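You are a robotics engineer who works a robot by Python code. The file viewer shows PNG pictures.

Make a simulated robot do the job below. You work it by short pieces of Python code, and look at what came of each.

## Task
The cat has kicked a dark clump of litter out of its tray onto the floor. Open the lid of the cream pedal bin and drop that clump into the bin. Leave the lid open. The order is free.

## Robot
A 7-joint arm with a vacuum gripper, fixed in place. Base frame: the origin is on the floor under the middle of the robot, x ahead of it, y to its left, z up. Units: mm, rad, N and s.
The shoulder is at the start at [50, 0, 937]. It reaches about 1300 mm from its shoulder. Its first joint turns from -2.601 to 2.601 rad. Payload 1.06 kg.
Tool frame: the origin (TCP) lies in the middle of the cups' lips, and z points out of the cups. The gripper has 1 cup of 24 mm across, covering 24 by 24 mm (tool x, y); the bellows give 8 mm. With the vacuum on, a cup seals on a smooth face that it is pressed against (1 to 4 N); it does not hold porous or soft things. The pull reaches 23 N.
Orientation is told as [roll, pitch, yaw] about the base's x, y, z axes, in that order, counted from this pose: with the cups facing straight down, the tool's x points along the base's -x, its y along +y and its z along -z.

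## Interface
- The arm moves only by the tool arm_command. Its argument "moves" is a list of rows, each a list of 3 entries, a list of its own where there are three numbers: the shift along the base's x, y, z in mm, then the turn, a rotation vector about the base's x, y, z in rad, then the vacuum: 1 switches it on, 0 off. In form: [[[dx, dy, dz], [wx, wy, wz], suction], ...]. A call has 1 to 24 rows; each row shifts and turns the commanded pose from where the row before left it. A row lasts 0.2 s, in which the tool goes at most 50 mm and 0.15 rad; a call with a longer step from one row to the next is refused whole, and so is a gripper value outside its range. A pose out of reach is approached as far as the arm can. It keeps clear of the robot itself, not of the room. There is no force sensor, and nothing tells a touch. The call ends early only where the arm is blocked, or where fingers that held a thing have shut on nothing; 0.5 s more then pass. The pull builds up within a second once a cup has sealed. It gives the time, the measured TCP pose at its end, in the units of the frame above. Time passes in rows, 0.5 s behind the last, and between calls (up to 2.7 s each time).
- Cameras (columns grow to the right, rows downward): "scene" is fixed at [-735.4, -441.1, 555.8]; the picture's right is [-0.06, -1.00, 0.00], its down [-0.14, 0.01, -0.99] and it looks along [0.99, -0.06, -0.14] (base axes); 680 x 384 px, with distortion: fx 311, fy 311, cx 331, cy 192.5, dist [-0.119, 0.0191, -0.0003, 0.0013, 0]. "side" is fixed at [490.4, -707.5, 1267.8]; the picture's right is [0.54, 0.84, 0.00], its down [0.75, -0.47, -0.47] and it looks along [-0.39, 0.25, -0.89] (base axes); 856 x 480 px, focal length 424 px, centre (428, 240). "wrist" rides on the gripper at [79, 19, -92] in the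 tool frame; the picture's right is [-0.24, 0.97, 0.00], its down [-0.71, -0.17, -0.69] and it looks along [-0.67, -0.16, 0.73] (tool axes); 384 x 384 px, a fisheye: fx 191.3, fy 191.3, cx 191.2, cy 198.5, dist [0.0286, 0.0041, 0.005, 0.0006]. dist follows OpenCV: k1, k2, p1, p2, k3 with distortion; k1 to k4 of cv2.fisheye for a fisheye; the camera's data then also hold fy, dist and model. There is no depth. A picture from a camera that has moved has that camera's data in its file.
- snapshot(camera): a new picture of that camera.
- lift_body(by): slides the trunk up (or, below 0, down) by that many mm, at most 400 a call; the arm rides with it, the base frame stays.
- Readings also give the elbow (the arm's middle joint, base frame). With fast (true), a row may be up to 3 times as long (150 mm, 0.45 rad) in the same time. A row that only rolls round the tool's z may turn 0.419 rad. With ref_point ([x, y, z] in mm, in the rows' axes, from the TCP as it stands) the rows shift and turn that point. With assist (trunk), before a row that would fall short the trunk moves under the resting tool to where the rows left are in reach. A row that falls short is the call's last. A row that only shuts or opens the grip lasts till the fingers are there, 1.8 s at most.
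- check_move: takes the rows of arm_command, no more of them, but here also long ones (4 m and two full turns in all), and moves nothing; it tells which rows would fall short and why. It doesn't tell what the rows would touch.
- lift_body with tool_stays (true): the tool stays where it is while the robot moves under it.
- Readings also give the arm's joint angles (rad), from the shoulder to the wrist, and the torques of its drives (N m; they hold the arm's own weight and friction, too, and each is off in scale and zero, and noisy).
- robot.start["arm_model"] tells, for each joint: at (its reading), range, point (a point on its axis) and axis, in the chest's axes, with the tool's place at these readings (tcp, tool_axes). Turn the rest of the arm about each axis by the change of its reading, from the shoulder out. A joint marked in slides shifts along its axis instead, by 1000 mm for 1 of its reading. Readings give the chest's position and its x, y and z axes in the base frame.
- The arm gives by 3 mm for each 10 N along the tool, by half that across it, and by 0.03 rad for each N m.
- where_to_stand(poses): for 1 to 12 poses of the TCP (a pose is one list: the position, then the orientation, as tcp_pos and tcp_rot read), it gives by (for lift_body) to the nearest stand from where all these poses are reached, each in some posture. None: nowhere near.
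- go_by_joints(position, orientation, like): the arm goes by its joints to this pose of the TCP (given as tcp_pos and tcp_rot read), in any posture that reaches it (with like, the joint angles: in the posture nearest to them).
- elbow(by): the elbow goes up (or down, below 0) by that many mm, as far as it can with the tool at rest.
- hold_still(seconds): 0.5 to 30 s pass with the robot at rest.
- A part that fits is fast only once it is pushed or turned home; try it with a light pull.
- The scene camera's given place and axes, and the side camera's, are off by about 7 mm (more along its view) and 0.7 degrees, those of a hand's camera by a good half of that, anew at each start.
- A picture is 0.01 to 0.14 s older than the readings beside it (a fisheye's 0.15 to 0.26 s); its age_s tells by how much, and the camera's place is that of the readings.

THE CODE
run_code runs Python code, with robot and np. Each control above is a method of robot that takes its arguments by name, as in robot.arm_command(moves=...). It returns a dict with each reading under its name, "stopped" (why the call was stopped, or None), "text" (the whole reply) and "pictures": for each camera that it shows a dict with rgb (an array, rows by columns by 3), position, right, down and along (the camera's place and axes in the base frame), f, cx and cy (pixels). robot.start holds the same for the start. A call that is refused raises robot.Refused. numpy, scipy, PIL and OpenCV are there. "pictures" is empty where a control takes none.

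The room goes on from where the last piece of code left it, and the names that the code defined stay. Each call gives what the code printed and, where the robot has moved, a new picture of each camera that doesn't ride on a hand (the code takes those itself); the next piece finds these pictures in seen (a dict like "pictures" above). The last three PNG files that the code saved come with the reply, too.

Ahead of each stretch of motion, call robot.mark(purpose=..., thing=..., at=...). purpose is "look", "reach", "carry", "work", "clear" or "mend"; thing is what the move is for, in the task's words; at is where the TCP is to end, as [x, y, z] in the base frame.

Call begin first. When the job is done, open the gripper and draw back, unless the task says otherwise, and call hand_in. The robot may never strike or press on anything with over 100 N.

Request:
begin()

```text
The code runs in /workdir/runs/start0.
time_s: 0.0
tcp_pos: [-184.9, -534.8, 743.8]
tcp_rot: [0.001, -0.003, -0.001]
joint angles: [1.986, 1.573, 0.059, 0.045, 0.0, -1.571, -1.986]
joint torques: [1.6, 17.89, 1.22, 1.03, -0.05, 0.01, 0.0]
elbow: [-145.7, -443.4, 932.8]
trunk travel left (down, up): [-432.0, 278.0]
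chest position: [0.5, 0.2, 936.1]
chest axes: [[1.0, 0.0, 0.0], [0.0, 1.0, 0.0001], [0.0, -0.0001, 1.0]]
at 0 s; pictures: scene, side
```

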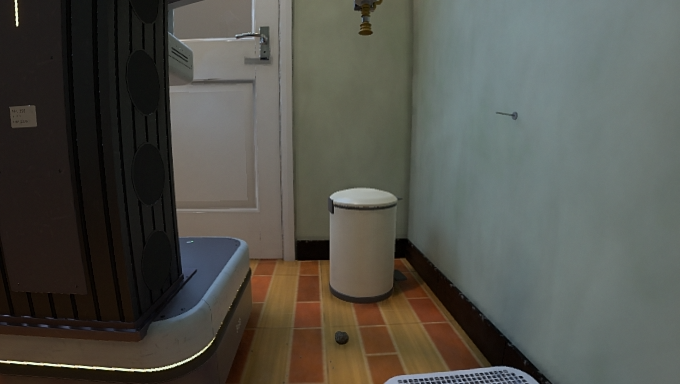

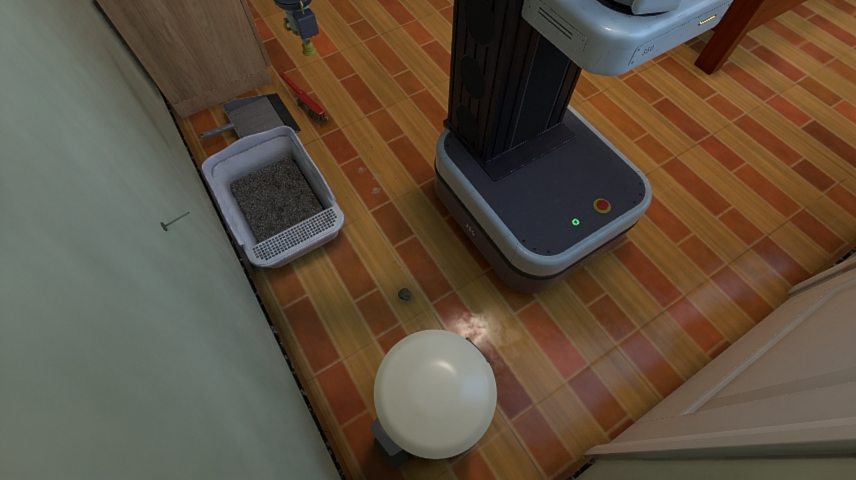

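```python
import numpy as np, cv2
from PIL import Image
print(robot.start.keys())
print(robot.start['text'])
print(robot.start['arm_model'])
P=robot.start['pictures']
for k,v in P.items():
    print(k,{a:b for a,b in v.items() if a!='rgb'})
def crop(img,x0,y0,x1,y1,s,name):
    Image.fromarray(img[y0:y1,x0:x1]).resize(((x1-x0)*s,(y1-y0)*s),Image.BICUBIC).save(name)
crop(P['scene']['rgb'],290,160,450,384,5,'a.png')
crop(P['side']['rgb'],340,270,540,480,5,'b.png')
w=robot.snapshot(camera='wrist')
print(w['text'])
Image.fromarray(w['pictures']['wrist']['rgb']).resize((960,960),Image.BICUBIC).save('c.png')
```

```text
dict_keys(['stopped', 'text', 'time_s', 'tcp_pos', 'tcp_rot', 'joint angles', 'joint torques', 'elbow', 'trunk travel left (down, up)', 'chest position', 'chest axes', 'pictures', 'arm_model'])
time_s: 0.0
tcp_pos: [-184.9, -534.8, 743.8]
tcp_rot: [0.001, -0.003, -0.001]
joint angles: [1.986, 1.573, 0.059, 0.045, 0.0, -1.571, -1.986]
joint torques: [1.6, 17.89, 1.22, 1.03, -0.05, 0.01, 0.0]
elbow: [-145.7, -443.4, 932.8]
trunk travel left (down, up): [-432.0, 278.0]
chest position: [0.5, 0.2, 936.1]
chest axes: [[1.0, 0.0, 0.0], [0.0, 1.0, 0.0001], [0.0, -0.0001, 1.0]]
{'at': [1.98618, 1.57167, 0.05934, 0.04485, 0.0, -1.57167, -1.98618], 'range': [[-2.56563, 2.56563], [0.66323, 2.40855], [0.0, 0.31416], [0.0, 0.31416], [-2.86234, 2.86234], [-2.00713, 2.00713], [-3.00197, 3.00197]], 'point': [[50.0, 0.0, -129.9], [50.0, 0.0, 0.1], [-119.2, -383.7, 0.5], [-145.4, -443.0, 0.5], [-145.4, -443.0, 0.5], [-185.7, -534.5, 0.6], [-185.7, -534.5, -64.4]], 'axis': [[0.0, -0.0001, -1.0], [-0.9149, 0.4036, 0.0], [-0.4036, -0.9149, 0.001], [-0.4036, -0.9149, 0.001], [-0.4036, -0.9149, 0.001], [-0.9149, 0.4036, 0.0001], [-0.0001, -0.0001, -1.0]], 'slides': [False, False, True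, True, False, False, False], 'tcp': [-185.8, -534.5, -192.4], 'tool_axes': [[-1.0, 0.0, 0.0001], [0.0, 1.0, -0.0001], [-0.0001, -0.0001, -1.0]]}
scene {'position': array([-735.4, -441.1,  555.8]), 'right': array([-0.0576, -0.9983,  0.    ]), 'down': array([-0.1433,  0.0083, -0.9896]), 'along': array([ 0.988 , -0.057 , -0.1435]), 'f': 311.0, 'cx': 331.0, 'cy': 192.5, 'fy': 311.0, 'dist': array([-0.119 ,  0.0191, -0.0003,  0.0013,  0.    ]), 'model': 'radial', 'age_s': 0.078}
wrist {'position': array([-264.3, -514. ,  837.4]), 'right': array([0.236 , 0.9717, 0.001 ]), 'down': array([ 0.7077, -0.1726,  0.6851]), 'along': array([ 0.6659, -0.1609, -0.7284]), 'f': 191.3, 'cx': 191.2, 'cy': 198.5, 'fy': 191.3, 'dist': array([0.0286, 0.0041, 0.005 , 0.0006]), 'model': 'fisheye', 'age_s': 0.177}
side {'position': array([ 490.4, -707.5, 1267.8]), 'right': array([0.5361, 0.8441, 0.    ]), 'down': array([ 0.747 , -0.4745, -0.4656]), 'along': array([-0.3931,  0.2496, -0.885 ]), 'f': 424.2, 'cx': 428.0, 'cy': 240.0, 'age_s': 0.069}
taken
at 0 s; pictures: a.png, b.png, c.png
```

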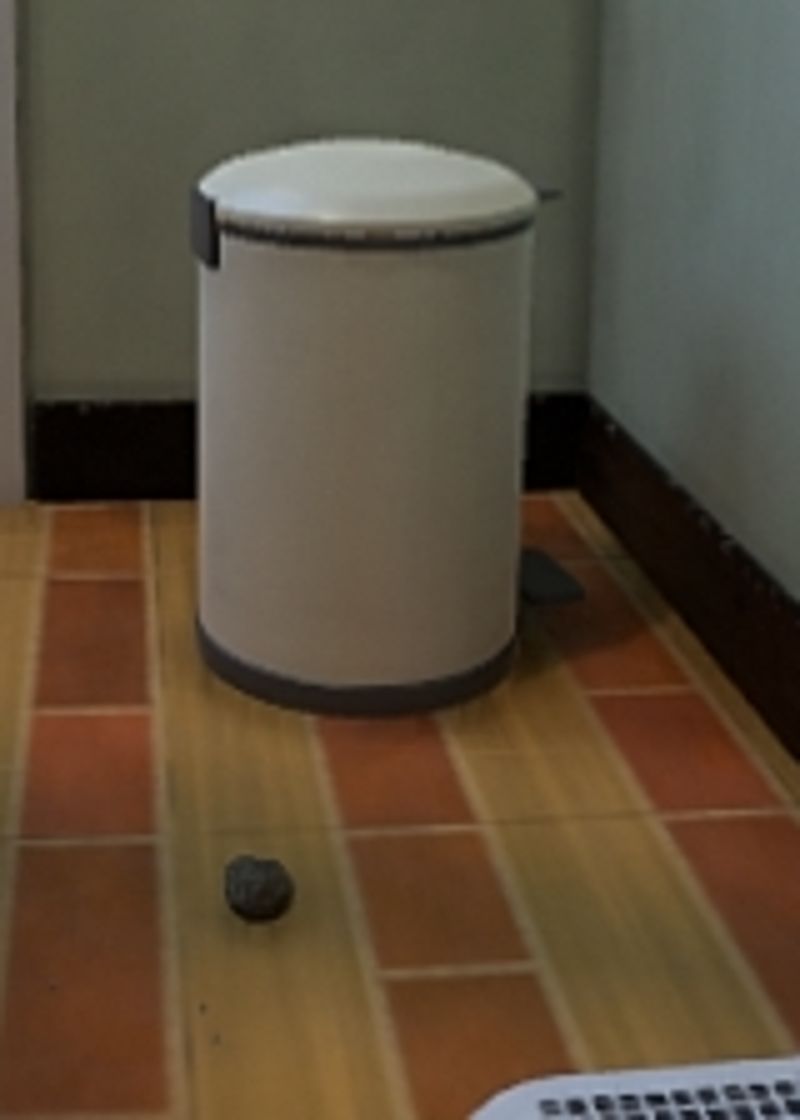

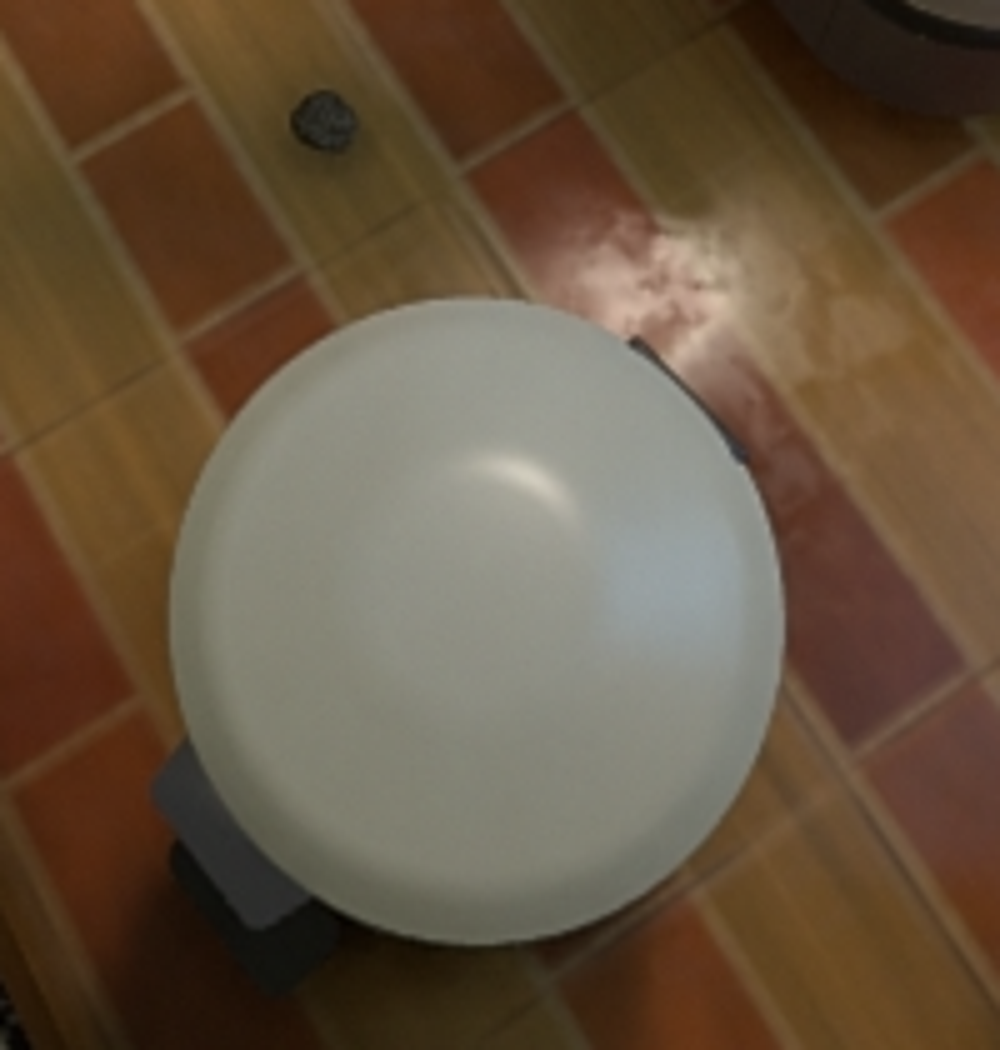

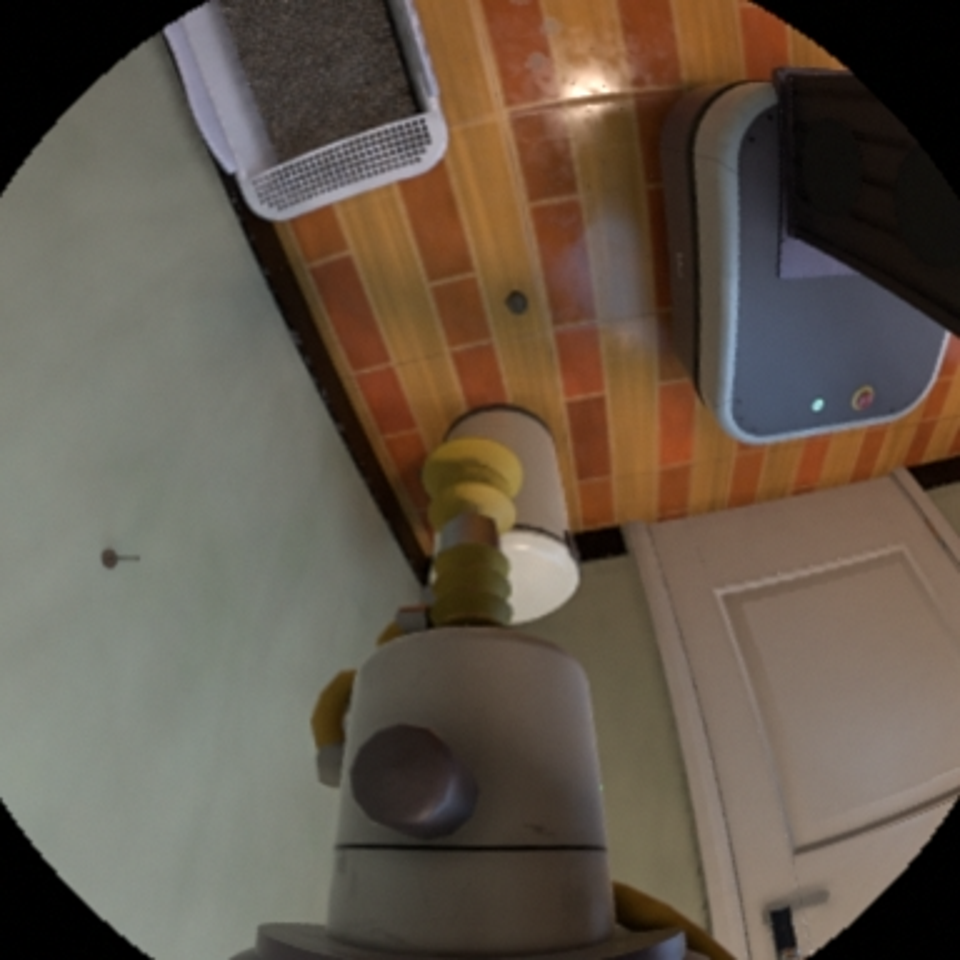

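```python
def ray(c,u,v):
    K=np.array([[c['f'],0,c['cx']],[0,c.get('fy',c['f']),c['cy']],[0,0,1.]])
    p=np.array([[[u,v]]],float)
    if c.get('model')=='fisheye':
        n=cv2.fisheye.undistortPoints(p,K,np.array(c['dist'],float)).ravel()
    elif c.get('model')=='radial':
        n=cv2.undistortPointsIter(p,K,np.array(c['dist'],float),None,None,(3,100,1e-9)).ravel()
    else: n=np.array([(u-c['cx'])/c['f'],(v-c['cy'])/c['f']])
    d=n[0]*np.array(c['right'])+n[1]*np.array(c['down'])+np.array(c['along'])
    return np.array(c['position'],float),d/np.linalg.norm(d)
def proj(c,X):
    X=np.atleast_2d(np.array(X,float))-c['position']
    Y=np.stack([X@c['right'],X@c['down'],X@c['along']],1)
    K=np.array([[c['f'],0,c['cx']],[0,c.get('fy',c['f']),c['cy']],[0,0,1.]])
    if c.get('model')=='fisheye':
        r=np.hypot(Y[:,0],Y[:,1]);th=np.arctan2(r,Y[:,2]);k=c['dist']
        td=th*(1+k[0]*th**2+k[1]*th**4+k[2]*th**6+k[3]*th**8)
        return np.stack([c['cx']+c['f']*td*Y[:,0]/r,c['cy']+c['f']*td*Y[:,1]/r],1)
    d=np.array(c['dist'],float) if c.get('model')=='radial' else np.zeros(5)
    return cv2.projectPoints(Y,np.zeros(3),np.zeros(3),K,d)[0].reshape(-1,2)
def onz(c,u,v,z):
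    o,d=ray(c,u,v);return o+d*(z-o[2])/d[2]
def tri(*rs):
    A=np.zeros((3,3));b=np.zeros(3)
    for o,d in rs:
        M=np.eye(3)-np.outer(d,d);A+=M;b+=M@o
    X=np.linalg.solve(A,b)
    return X,[round(float(np.linalg.norm(np.cross(X-o,d))),1) for o,d in rs]
np.set_printoptions(precision=3,suppress=True)
sc,sd,wr=P['scene'],P['side'],w['pictures']['wrist']
def pc(x0,y0,s,u,v): return x0+(u+.5)/s-.5,y0+(v+.5)/s-.5
a=lambda u,v:pc(290,160,5,u,v); b=lambda u,v:pc(340,270,5,u,v); c_=lambda u,v:pc(0,0,2.5,u,v)
print('clump',tri(ray(sc,*a(259,888)),ray(sd,*b(324,121)),ray(wr,*c_(517,302))))
for z in (15,):
    print(onz(sc,*a(259,888),z),onz(sd,*b(324,121),z),onz(wr,*c_(517,302),z))
print('lid',tri(ray(sc,*a(368,190)),ray(sd,*b(477,620))))
print('hinge corner',tri(ray(sc,*a(207,199)),ray(sd,*b(636,337))))
print('tab',tri(ray(sc,*a(563,194)),ray(sd,*b(152,795))))
print('pedal',tri(ray(sc,*a(540,548)),ray(sd,*b(280,995))),tri(ray(sc,*a(585,595)),ray(sd,*b(170,860))))
print('tcp',proj(sc,robot.start['tcp_pos']),proj(sd,robot.start['tcp_pos']),proj(wr,robot.start['tcp_pos']))
crop(sd['rgb'],170,0,400,280,4,'a.png')
crop(sc['rgb'],320,175,415,230,12,'b.png')
crop(sc['rgb'],335,0,395,50,12,'c.png')
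```

```text
clump (array([  50.56 , -517.499,   19.737]), [6.8, 5.8, 9.6])
[  69.411 -517.428   15.   ] [  54.882 -518.449   15.   ] [  42.042 -517.648   15.   ]
lid (array([ 393.907, -627.71 ,  371.483]), [1.8, 1.8])
hinge corner (array([ 334.64 , -506.814,  375.155]), [4.1, 4.1])
tab (array([ 380.02 , -770.354,  369.459]), [0.3, 0.3])
pedal (array([ 456.594, -783.796,   60.334]), [1.3, 1.3]) (array([ 373.385, -799.262,   54.631]), [0.5, 0.5])
tcp [[366.81   39.063]] [[309.22   51.921]] [[188.792 191.823]]
at 0 s; pictures: a.png, b.png, c.png
```

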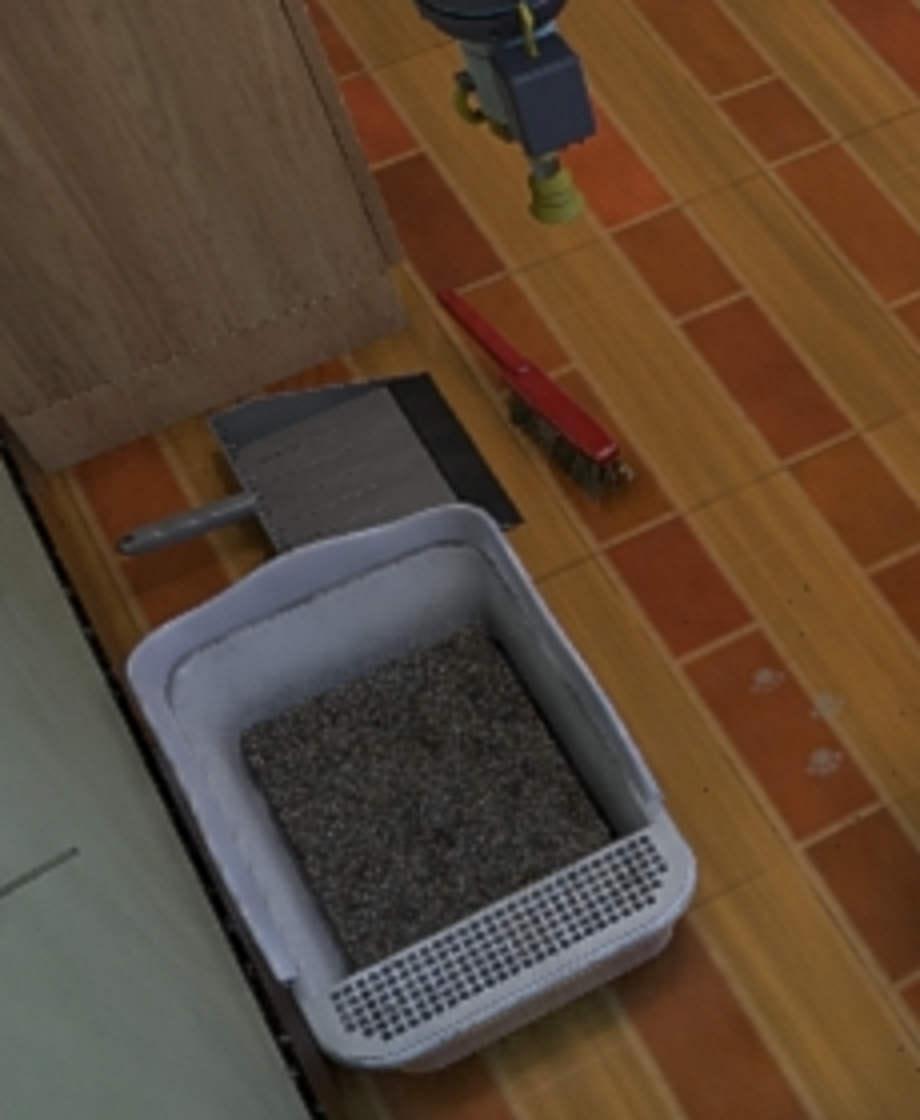

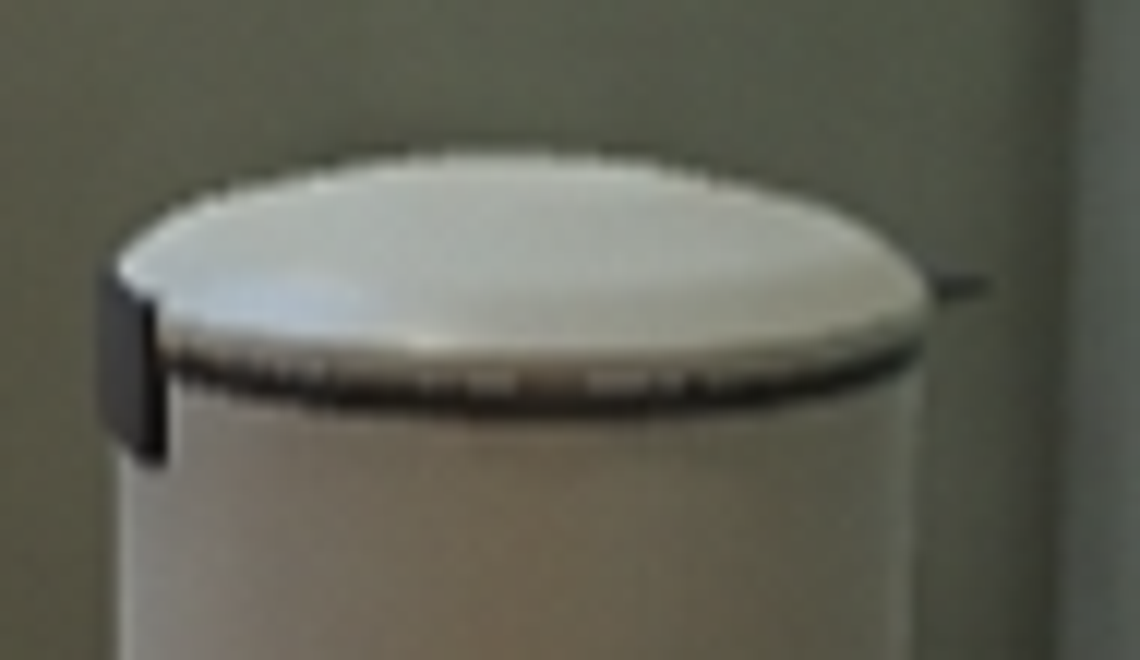

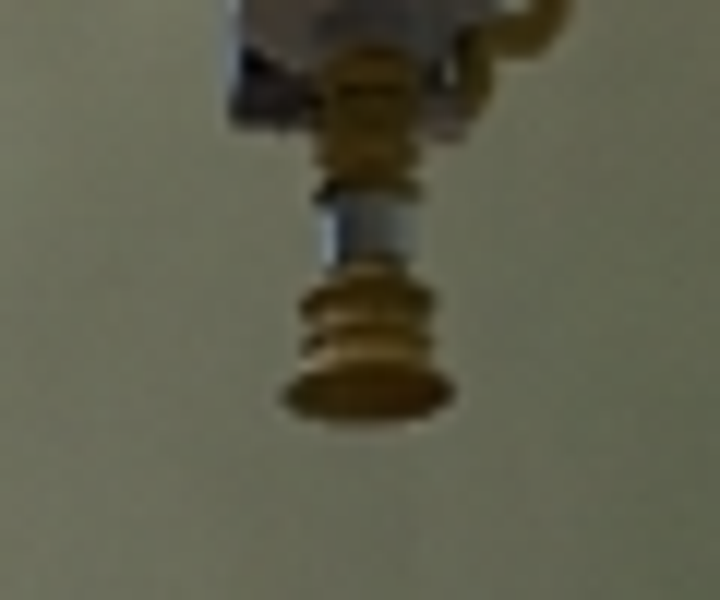

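```python
def rect(c,x0,x1,y0,y1,z=0,res=1.):
    xs=np.arange(x0,x1,res);ys=np.arange(y1,y0,-res)
    X,Y=np.meshgrid(xs,ys)
    uv=proj(c,np.stack([X.ravel(),Y.ravel(),np.full(X.size,z)],1)).astype(np.float32)
    return cv2.remap(c['rgb'],uv[:,0].reshape(X.shape),uv[:,1].reshape(X.shape),cv2.INTER_CUBIC)
def avg(cam,n=6):
    L=[robot.snapshot(camera=cam)['pictures'][cam] for i in range(n)]
    c=dict(L[0]);c['rgb']=np.mean([l['rgb'] for l in L],0).round().astype(np.uint8)
    return c
sc=avg('scene');sd=avg('side');wr=avg('wrist')
print(np.abs(sc['rgb'].astype(int)-P['scene']['rgb']).mean())
for c,n in ((sc,'a'),(sd,'b'),(wr,'c')):
    im=rect(c,-400,900,-950,-150)
    Image.fromarray(np.clip(im*1.6,0,255).astype(np.uint8)).save(n+'.png')
```

```text
0.6212954452614379
at 0 s; pictures: a.png, b.png, c.png
```

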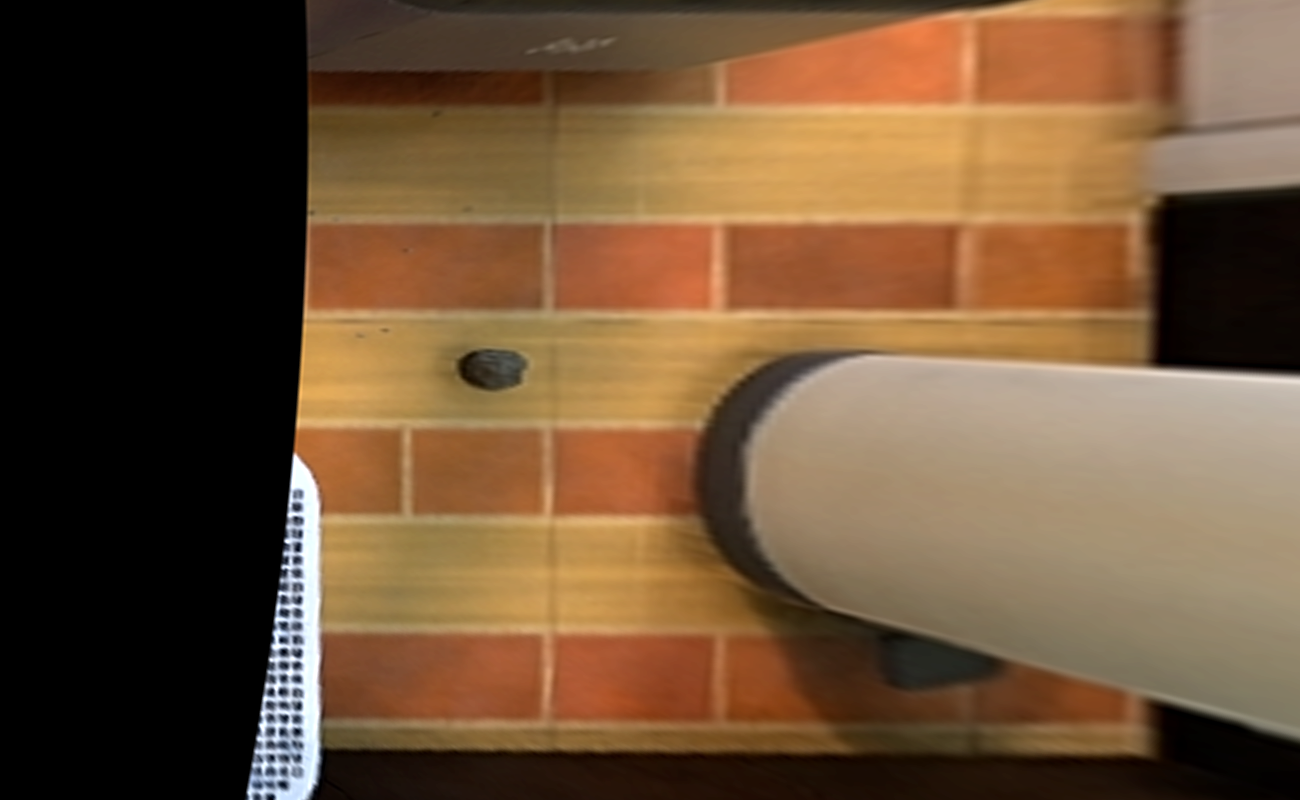

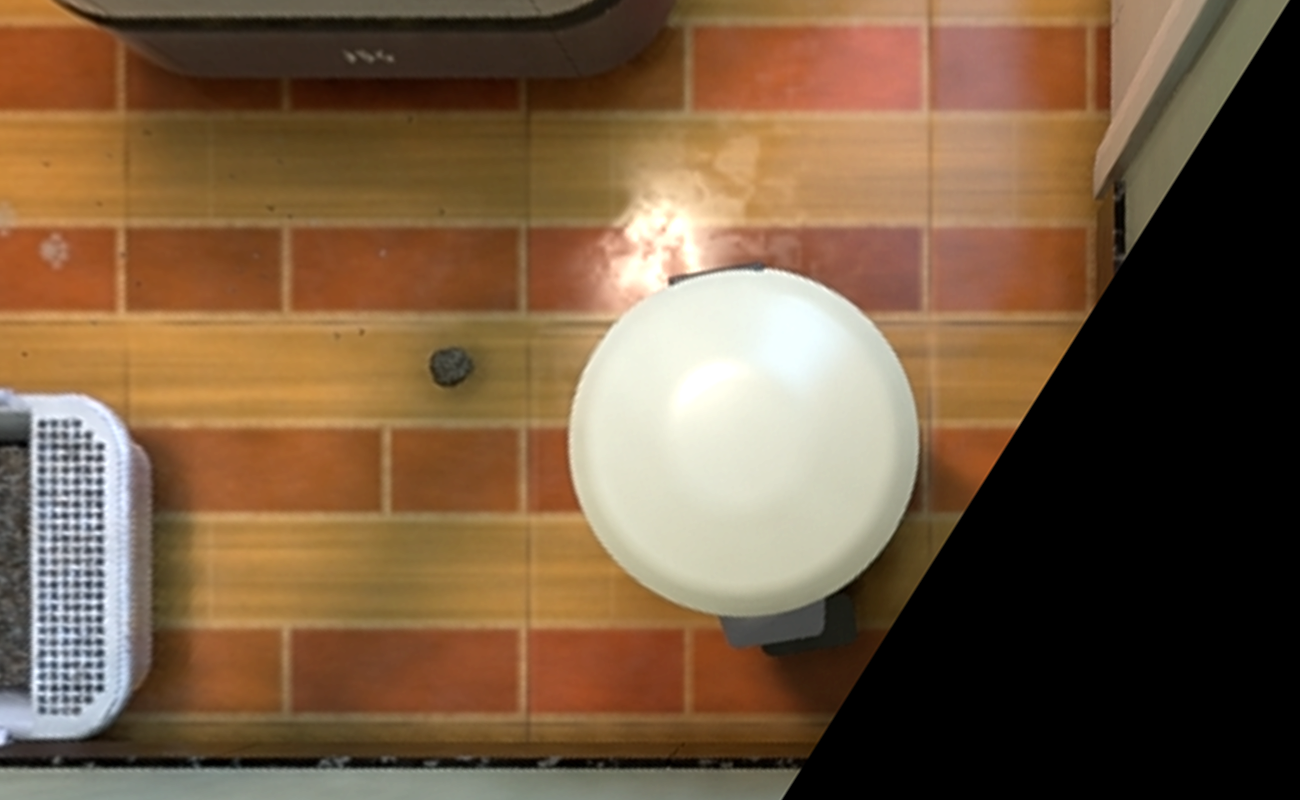

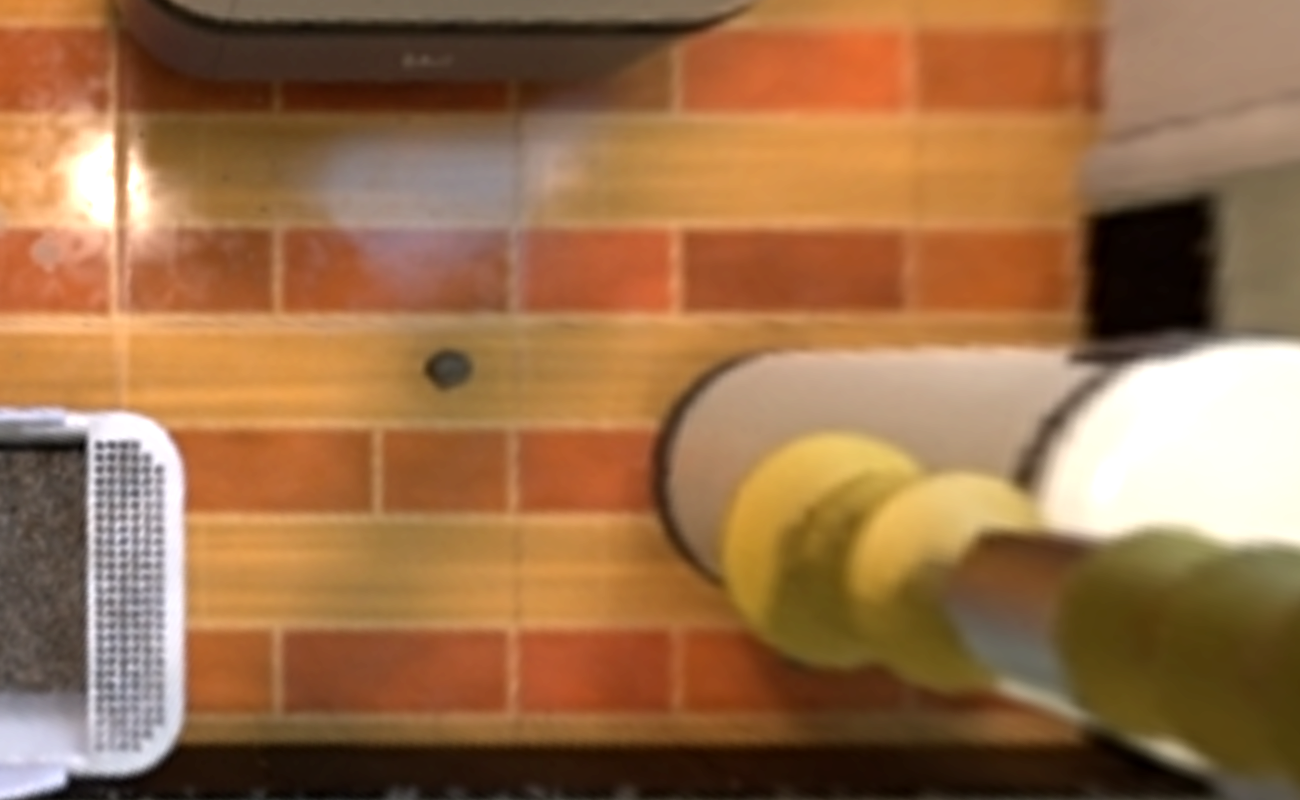

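```python
from scipy.optimize import least_squares
from scipy.spatial.transform import Rotation as Ro
obs={'scene':[(548,104),(548,221),(548,314),(548,426),(548,517),(548,631),(548,722),(407,425),(407,516),(720,105),(719,222),(718,314),(719,633),(719,723),(968,106),(964,222),(963,314)],
'side':[(121,113),(121,224),(121,315),(286,113),(286,224),(286,315),(286,626),(286,714),(522,112),(522,224),(522,315),(522,425),(522,514),(522,626),(522,715),(386,425),(386,514),(688,23),(688,112),(688,626),(688,715),(925,22),(925,112),(925,224),(925,315),(1090,112),(1090,224)],
'wrist':[(113,112),(113,224),(113,316),(277,113),(277,225),(277,316),(512,113),(512,226),(512,316),(513,426),(513,514),(513,626),(513,714),(377,426),(377,515),(677,114),(676,227),(676,316),(678,627),(678,714),(908,116),(907,227),(907,316)]}
C={'scene':sc,'side':sd,'wrist':wr}
xl=np.array([121,286,386,522,688,925,1090]);yl=np.array([23,112,224,315,425,514,626,715])
O=[]
for k,L in obs.items():
    for u,v in L:
        i=np.argmin(abs(xl-(u-(30 if k=='scene' else 0))));j=np.argmin(abs(yl-v))
        O.append((k,i,j,proj(C[k],[-400+u,-150-v,0])[0]))
def corr(c,p):
    c=dict(c);M=np.stack([c['right'],c['down'],c['along']],1)
    c['position']=c['position']+M@p[:3]
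    M2=M@Ro.from_rotvec(p[3:]).as_matrix()
    c['right'],c['down'],c['along']=M2.T
    return c
tcp0=np.array(robot.start['tcp_pos'])
tcpobs=[('scene',tcp0,(365.2,32.4)),('side',tcp0,pc(170,0,4,557,203))]
def res(p):
    cc={k:corr(C[k],p[6*n:6*n+6]) for n,k in enumerate(C)}
    x0,x1,x2,T=p[18:22];ys=p[22:26]
    X=[x0,x1,x2,x0+T,x1+T,x0+2*T,x1+2*T];Y=list(ys)+list(ys-T)
    r=[]
    for k,i,j,uv in O: r+=list((proj(cc[k],[X[i],Y[j],0])[0]-uv)/0.3)
    for k,t,uv in tcpobs: r+=list((proj(cc[k],t)[0]-uv)/0.7)
    for n,s in enumerate((1,1,.55)):
        r+=list(p[6*n:6*n+3]/(5*s))+list(p[6*n+3:6*n+6]/(0.008*s))
    return np.array(r)
p0=np.r_[np.zeros(18),-279,-114,-14,400,-150-yl[:4]]
S=least_squares(res,p0,x_scale=np.r_[np.tile([1,1,1,.002,.002,.002],3),np.ones(8)])
print(S.x[:18].reshape(3,6),S.x[18:],np.sqrt(np.mean(S.fun**2)),S.fun[-22:])
print(np.sqrt(np.diag(np.linalg.inv(S.jac.T@S.jac))))
cp={k:S.x[6*n:6*n+6] for n,k in enumerate(C)}
sc2,sd2,wr2=[corr(C[k],cp[k]) for k in C]
print('clump',tri(ray(sc2,*a(259,888)),ray(sd2,*b(324,121)),ray(wr2,*c_(517,302))))
print('hinge corner',tri(ray(sc2,*pc(320,175,12,140,305)),ray(sd2,*b(636,337))))
print('hinge corner2',tri(ray(sc2,*pc(320,175,12,100,265)),ray(sd2,*b(748,455))))
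print('tab',tri(ray(sc2,*a(563,194)),ray(sd2,*b(152,795))))
im=rect(sd2,220,560,-800,-460,z=360,res=1/3)
Image.fromarray(np.clip(im*1.4,0,255).astype(np.uint8)).save('a.png')
crop(np.clip(sc['rgb']*2.,0,255).astype(np.uint8),328,324,356,352,24,'b.png')
crop(np.clip(sd['rgb']*2.,0,255).astype(np.uint8),391,280,419,308,24,'c.png')
```

```text
[[ 3.736  6.812  0.016 -0.007 -0.001 -0.001]
 [ 1.243  2.483  2.876  0.001 -0.001  0.   ]
 [-0.251  0.415  2.085 -0.008  0.002  0.002]] [-278.347 -113.381  -13.753  400.833 -174.374 -263.054 -375.132 -464.802] 0.6009445982263864 [-0.045  0.524 -0.204  0.3    0.747  1.362  0.003 -0.892 -0.148 -0.078
  0.249  0.497  0.575  0.158 -0.166  0.023 -0.091  0.151  0.758 -1.872
  0.559  0.494]
[1.364 1.931 1.768 0.002 0.001 0.001 2.143 2.365 3.209 0.002 0.002 0.001
 2.021 2.243 1.385 0.002 0.002 0.002 2.028 2.228 2.351 0.716 1.578 1.543
 1.517 1.532]
clump (array([  53.294, -518.194,   10.14 ]), [0.9, 0.1, 0.9])
hinge corner (array([ 332.069, -506.97 ,  359.444]), [1.1, 1.1])
hinge corner2 (array([ 398.299, -497.287,  360.596]), [0.0, 0.0])
tab (array([ 378.22 , -771.811,  354.655]), [0.6, 0.6])
at 0 s; pictures: a.png, b.png, c.png
```

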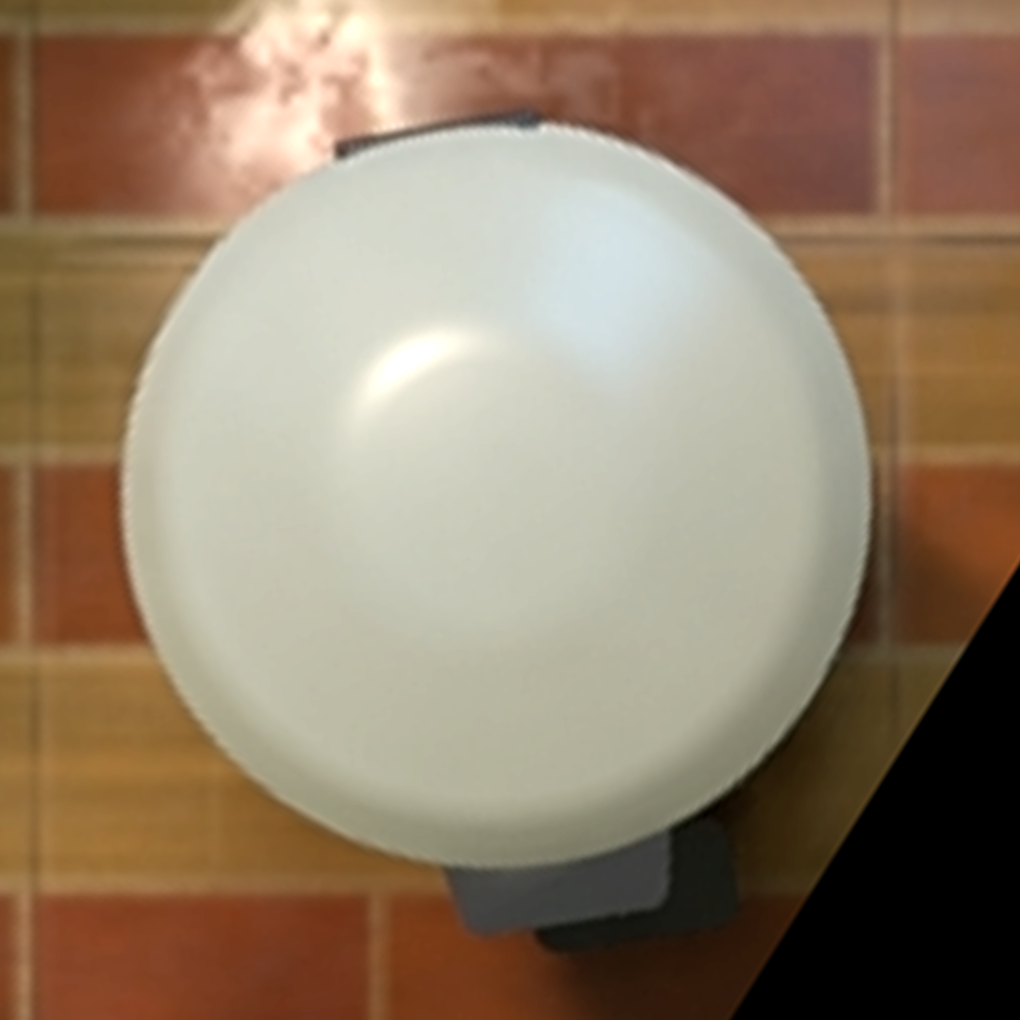

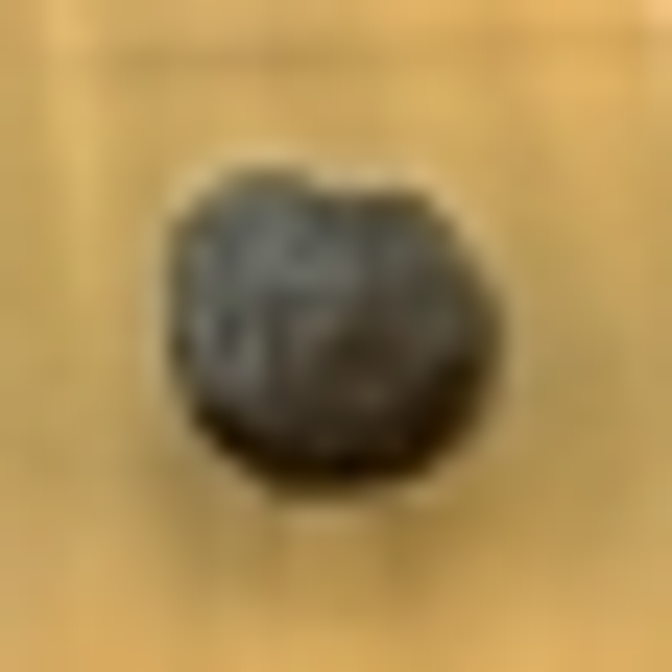

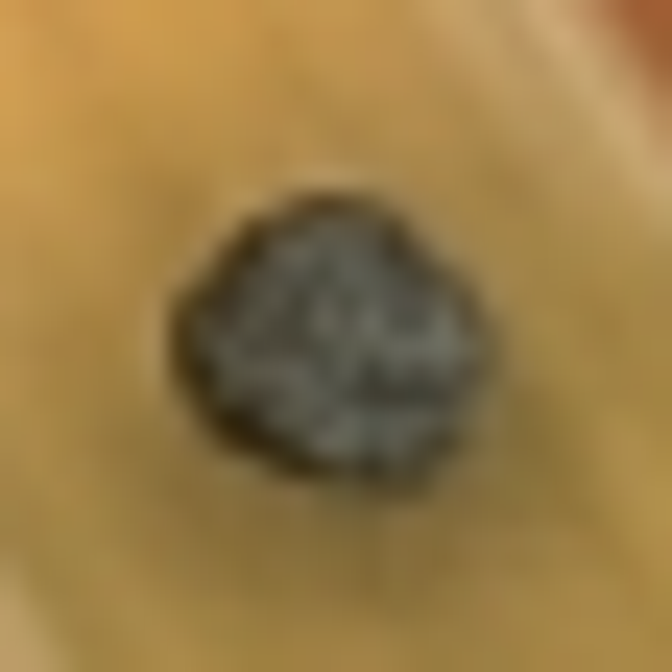

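```python
# lid edge in side picture
img=sd['rgb'].astype(float)
sat=(img[...,2]/(img[...,0]+1))
from scipy.ndimage import map_coordinates
cu,cv_=b(477,620);E=[]
for t in np.linspace(0,2*np.pi,120,endpoint=False):
    rr=np.arange(54,72,.1)
    v=map_coordinates(img[...,1]+img[...,2],[cv_+rr*np.sin(t),cu+rr*np.cos(t)],order=3)
    r=rr[np.argmin(np.gradient(v))];E.append((cu+r*np.cos(t),cv_+r*np.sin(t)))
for z in (348,354,360):
    Q=np.array([onz(sd2,*e,z) for e in E])[:,:2]
    f=least_squares(lambda p:np.linalg.norm(Q-p[:2],axis=1)-p[2],[385,-625,124],loss='soft_l1')
    print(z,f.x,np.std(f.fun))
def overlay(c,box,s,curves,name,gain=1.5):
    x0,y0,x1,y1=box
    im=np.array(Image.fromarray(np.clip(c['rgb'][y0:y1,x0:x1]*float(gain),0,255).astype(np.uint8)).resize(((x1-x0)*s,(y1-y0)*s),Image.BICUBIC))
    cols=[(255,0,0),(0,255,0),(0,0,255),(255,0,255),(0,255,255),(255,255,0)]
    for n,cu in enumerate(curves):
        for u,v in proj(c,cu):
            cv2.circle(im,(int(round((u-x0+.5)*s-.5)),int(round((v-y0+.5)*s-.5))),1 if len(np.atleast_2d(cu))>10 else 3,cols[n%6],-1)
    Image.fromarray(im).save(name)
def circ(x,y,z,r,n=90):
    t=np.linspace(0,2*np.pi,n,endpoint=False);return np.stack([x+r*np.cos(t),y+r*np.sin(t),np.full(n,z)],1)
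L=(385.2,-624.6)
overlay(sc2,(320,175,415,230),12,[circ(*L,354,125),circ(*L,378,50),circ(*L,365,110),circ(*L,335,121)],'a.png')
overlay(sc2,(320,260,415,315),12,[circ(*L,0,123),circ(*L,25,123)],'b.png',2)
overlay(wr2,(160,150,245,260),9,[circ(*L,354,125),circ(*L,378,50),circ(*L,0,123)],'c.png',1.2)
```

```text
348 [ 383.946 -623.643  126.355] 1.5190582835728972
354 [ 384.652 -624.19   125.527] 1.5091260152456232
360 [ 385.359 -624.736  124.699] 1.4991938042619497
at 0 s; pictures: a.png, b.png, c.png
```

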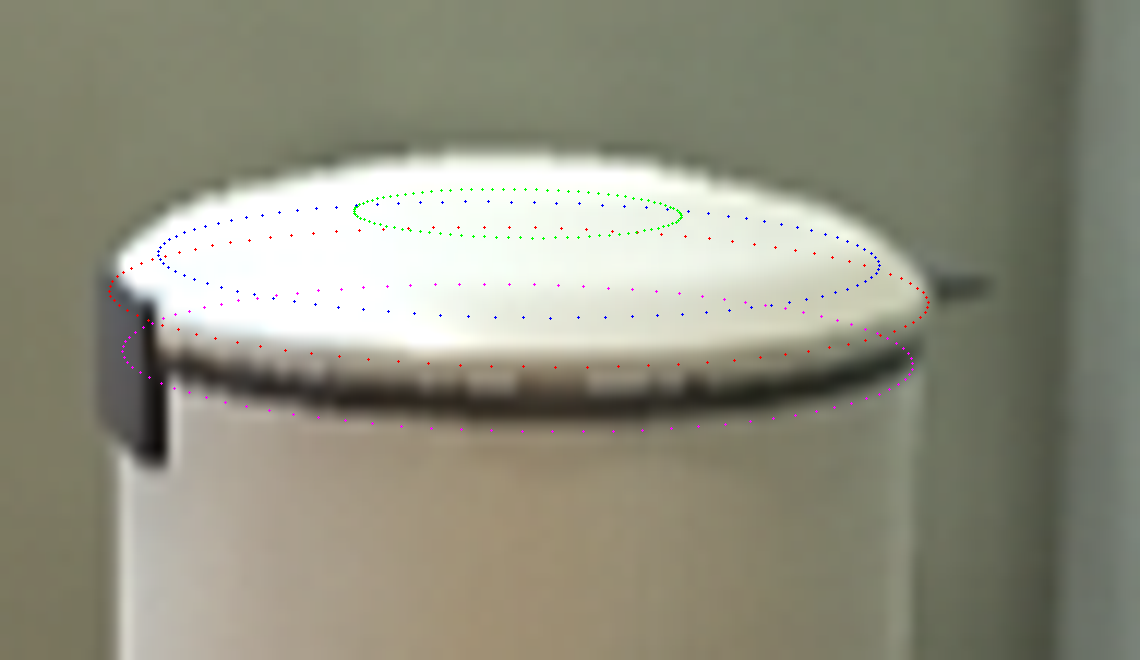

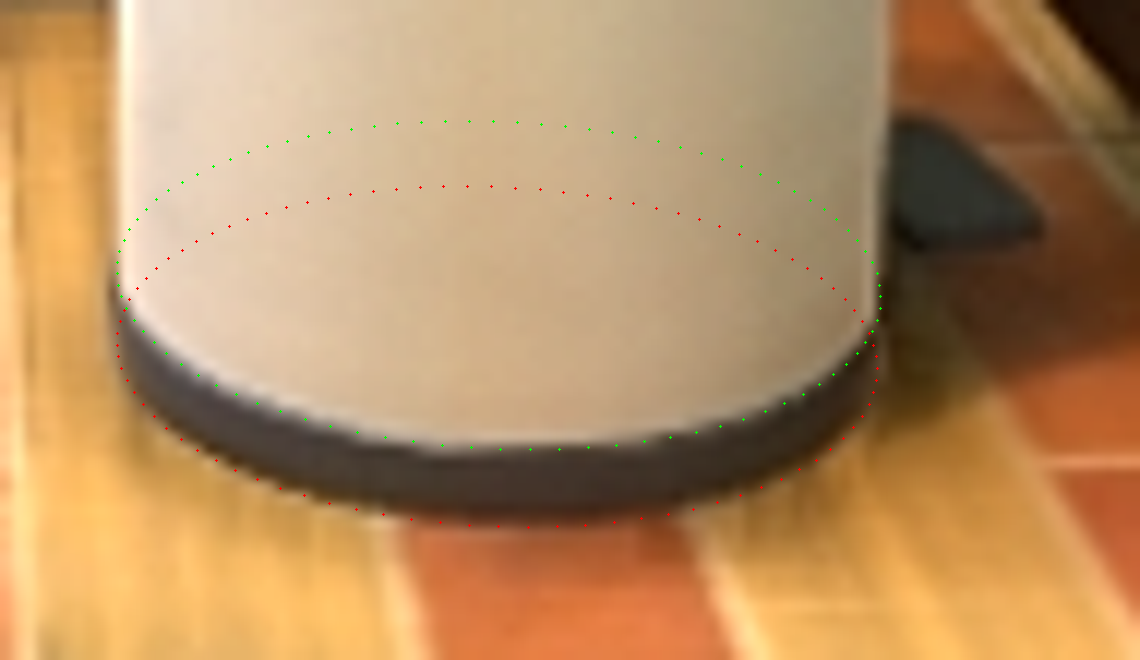

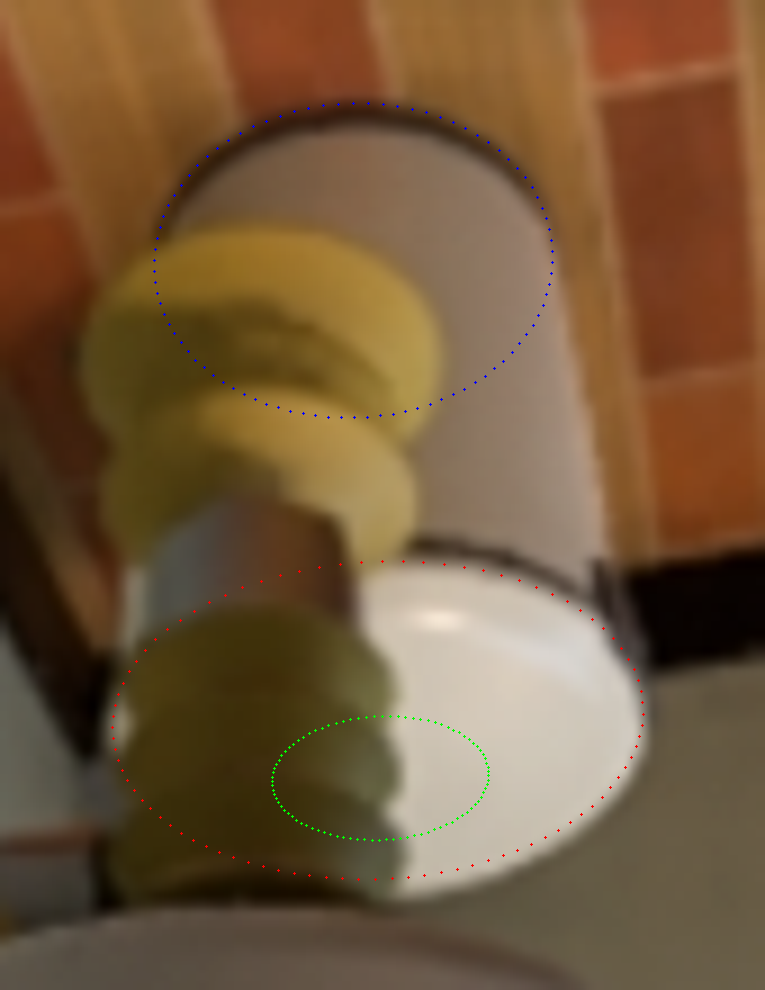

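```python
yaw=0.166
LC=np.array([385.3,-624.7,0]);bk=np.array([-np.sin(yaw),np.cos(yaw),0]);hx=-np.array([np.cos(yaw),np.sin(yaw),0])
H=LC+bk*123+[0,0,355]
G=LC+[0,0,390]
def lidpose(th,G=G,H=H):
    R=Ro.from_rotvec(hx*th);return H+R.apply(G-H),R
poses=[]
for d in (0,30,60,90,100):
    p,R=lidpose(np.radians(d));poses.append(list(p)+list(R.as_euler('xyz')))
print(np.array(poses))
print(robot.where_to_stand(poses=poses)['text'])
print(robot.where_to_stand(poses=poses+[[53,-518,22,0,0,0]])['text'])
print(robot.where_to_stand(poses=[[53,-518,22,0,0,0]])['text'])
print('nail',tri(ray(sc2,497,113),ray(sd2,189,212)))
overlay(sc2,(320,175,415,230),12,[circ(*L,358,125),circ(*L,389,50),circ(*L,372,110),[[*L,392]]],'a.png',1.2)
```

```text
[[ 385.3   -624.7    390.      -0.       0.       0.   ]
 [ 379.685 -591.188  446.811   -0.518   -0.083    0.022]
 [ 370.129 -534.151  479.021   -1.041   -0.144    0.082]
 [ 359.192 -468.872  478.      -1.571   -0.166    0.166]
 [ 355.751 -448.331  470.054   -1.748   -0.163    0.195]]
by: None
by: None
by: -400.0
nail (array([ -69.123, -854.476,  624.058]), [1.2, 1.2])
at 0 s; pictures: scene, side, a.png
```

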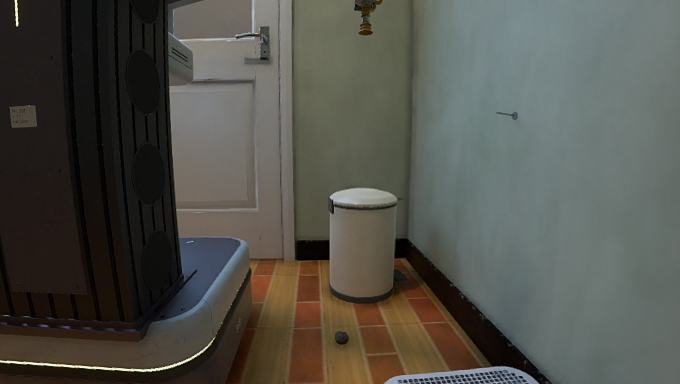

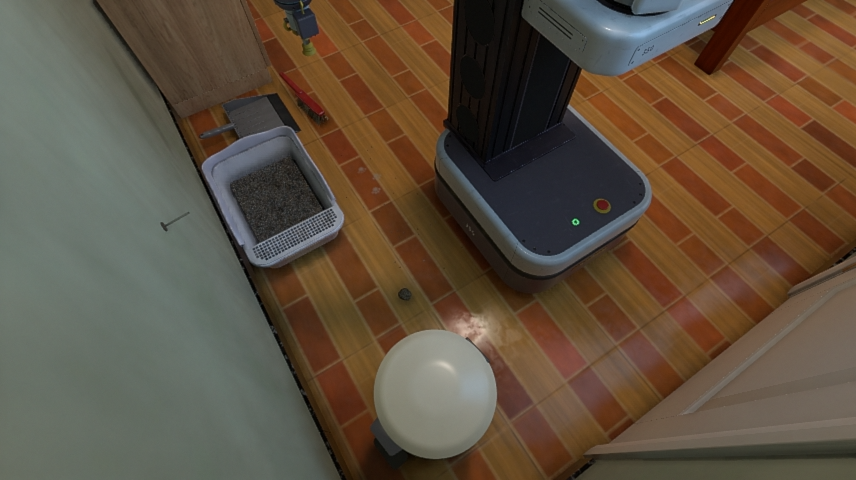

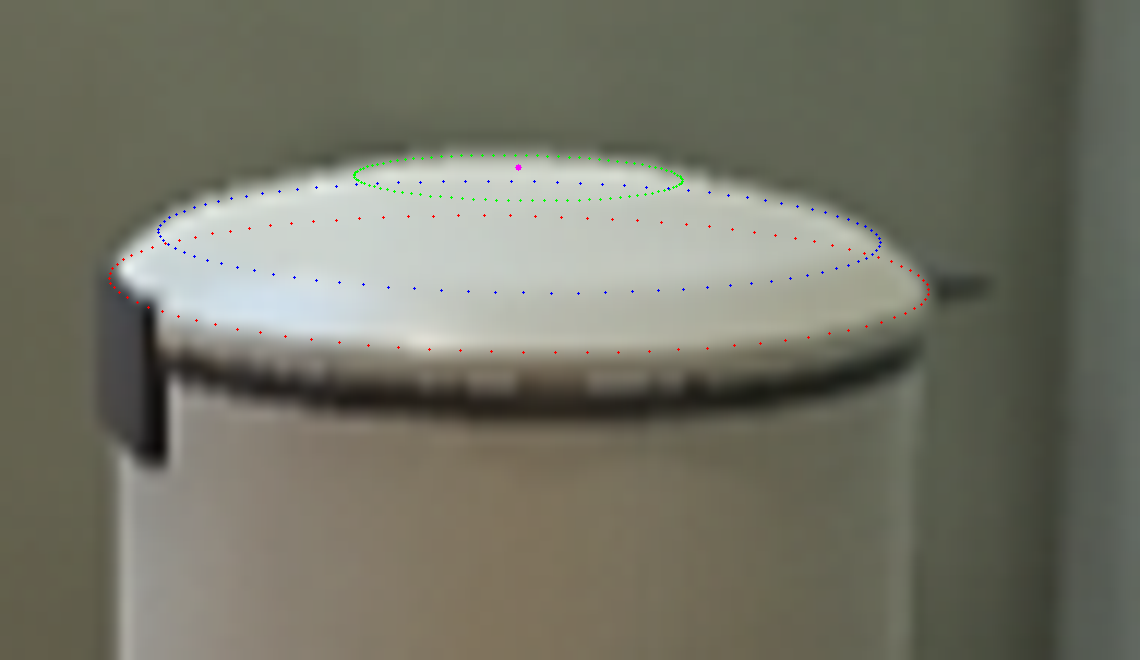

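```python
for d in (0,30,45,60,70,80,85,90,95,100):
    p,R=lidpose(np.radians(d));print(d,robot.where_to_stand(poses=[list(p)+list(R.as_euler('xyz'))])['text'])
def rows_from(p0,R0,PR,s):
    rows=[]
    for n,(p,R) in enumerate(PR):
        rows.append([(np.array(p)-p0).tolist(),(R*R0.inv()).as_rotvec().tolist(),s[n] if hasattr(s,'__len__') else s]);p0=np.array(p);R0=R
    return rows
R0=Ro.from_euler('xyz',robot.start['tcp_rot'])
print(robot.check_move(moves=rows_from(tcp0,R0,[lidpose(np.radians(d)) for d in range(0,101,10)],0))['text'])
print(robot.check_move(moves=rows_from(tcp0,R0,[([53,-518,z],R0) for z in range(720,0,-40)],0))['text'])
```

```text
0 by: 0.0
30 by: 0.0
45 by: -100.0
60 by: -100.0
70 by: None
80 by: None
85 by: None
90 by: None
95 by: None
100 by: None
would fall short: row 5, 6, 7, 8, 9, 10, 11 (row 5: the arm would meet the robot's body; short by 8.0 mm and 0.052 rad; no clear posture reaches the last pose from here; with assist the robot looks for a place from which the rows are in reach)
would fall short: row 10, 11, 12, 13, 14, 15, 16, 17, 18 (row 10: the arm would meet the robot's body; short by 12.0 mm and 0.0 rad; the last pose is in reach with the trunk moved by -350.0 mm; with assist the robot looks for a place from which the rows are in reach)
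at 0 s; pictures: scene, side
```

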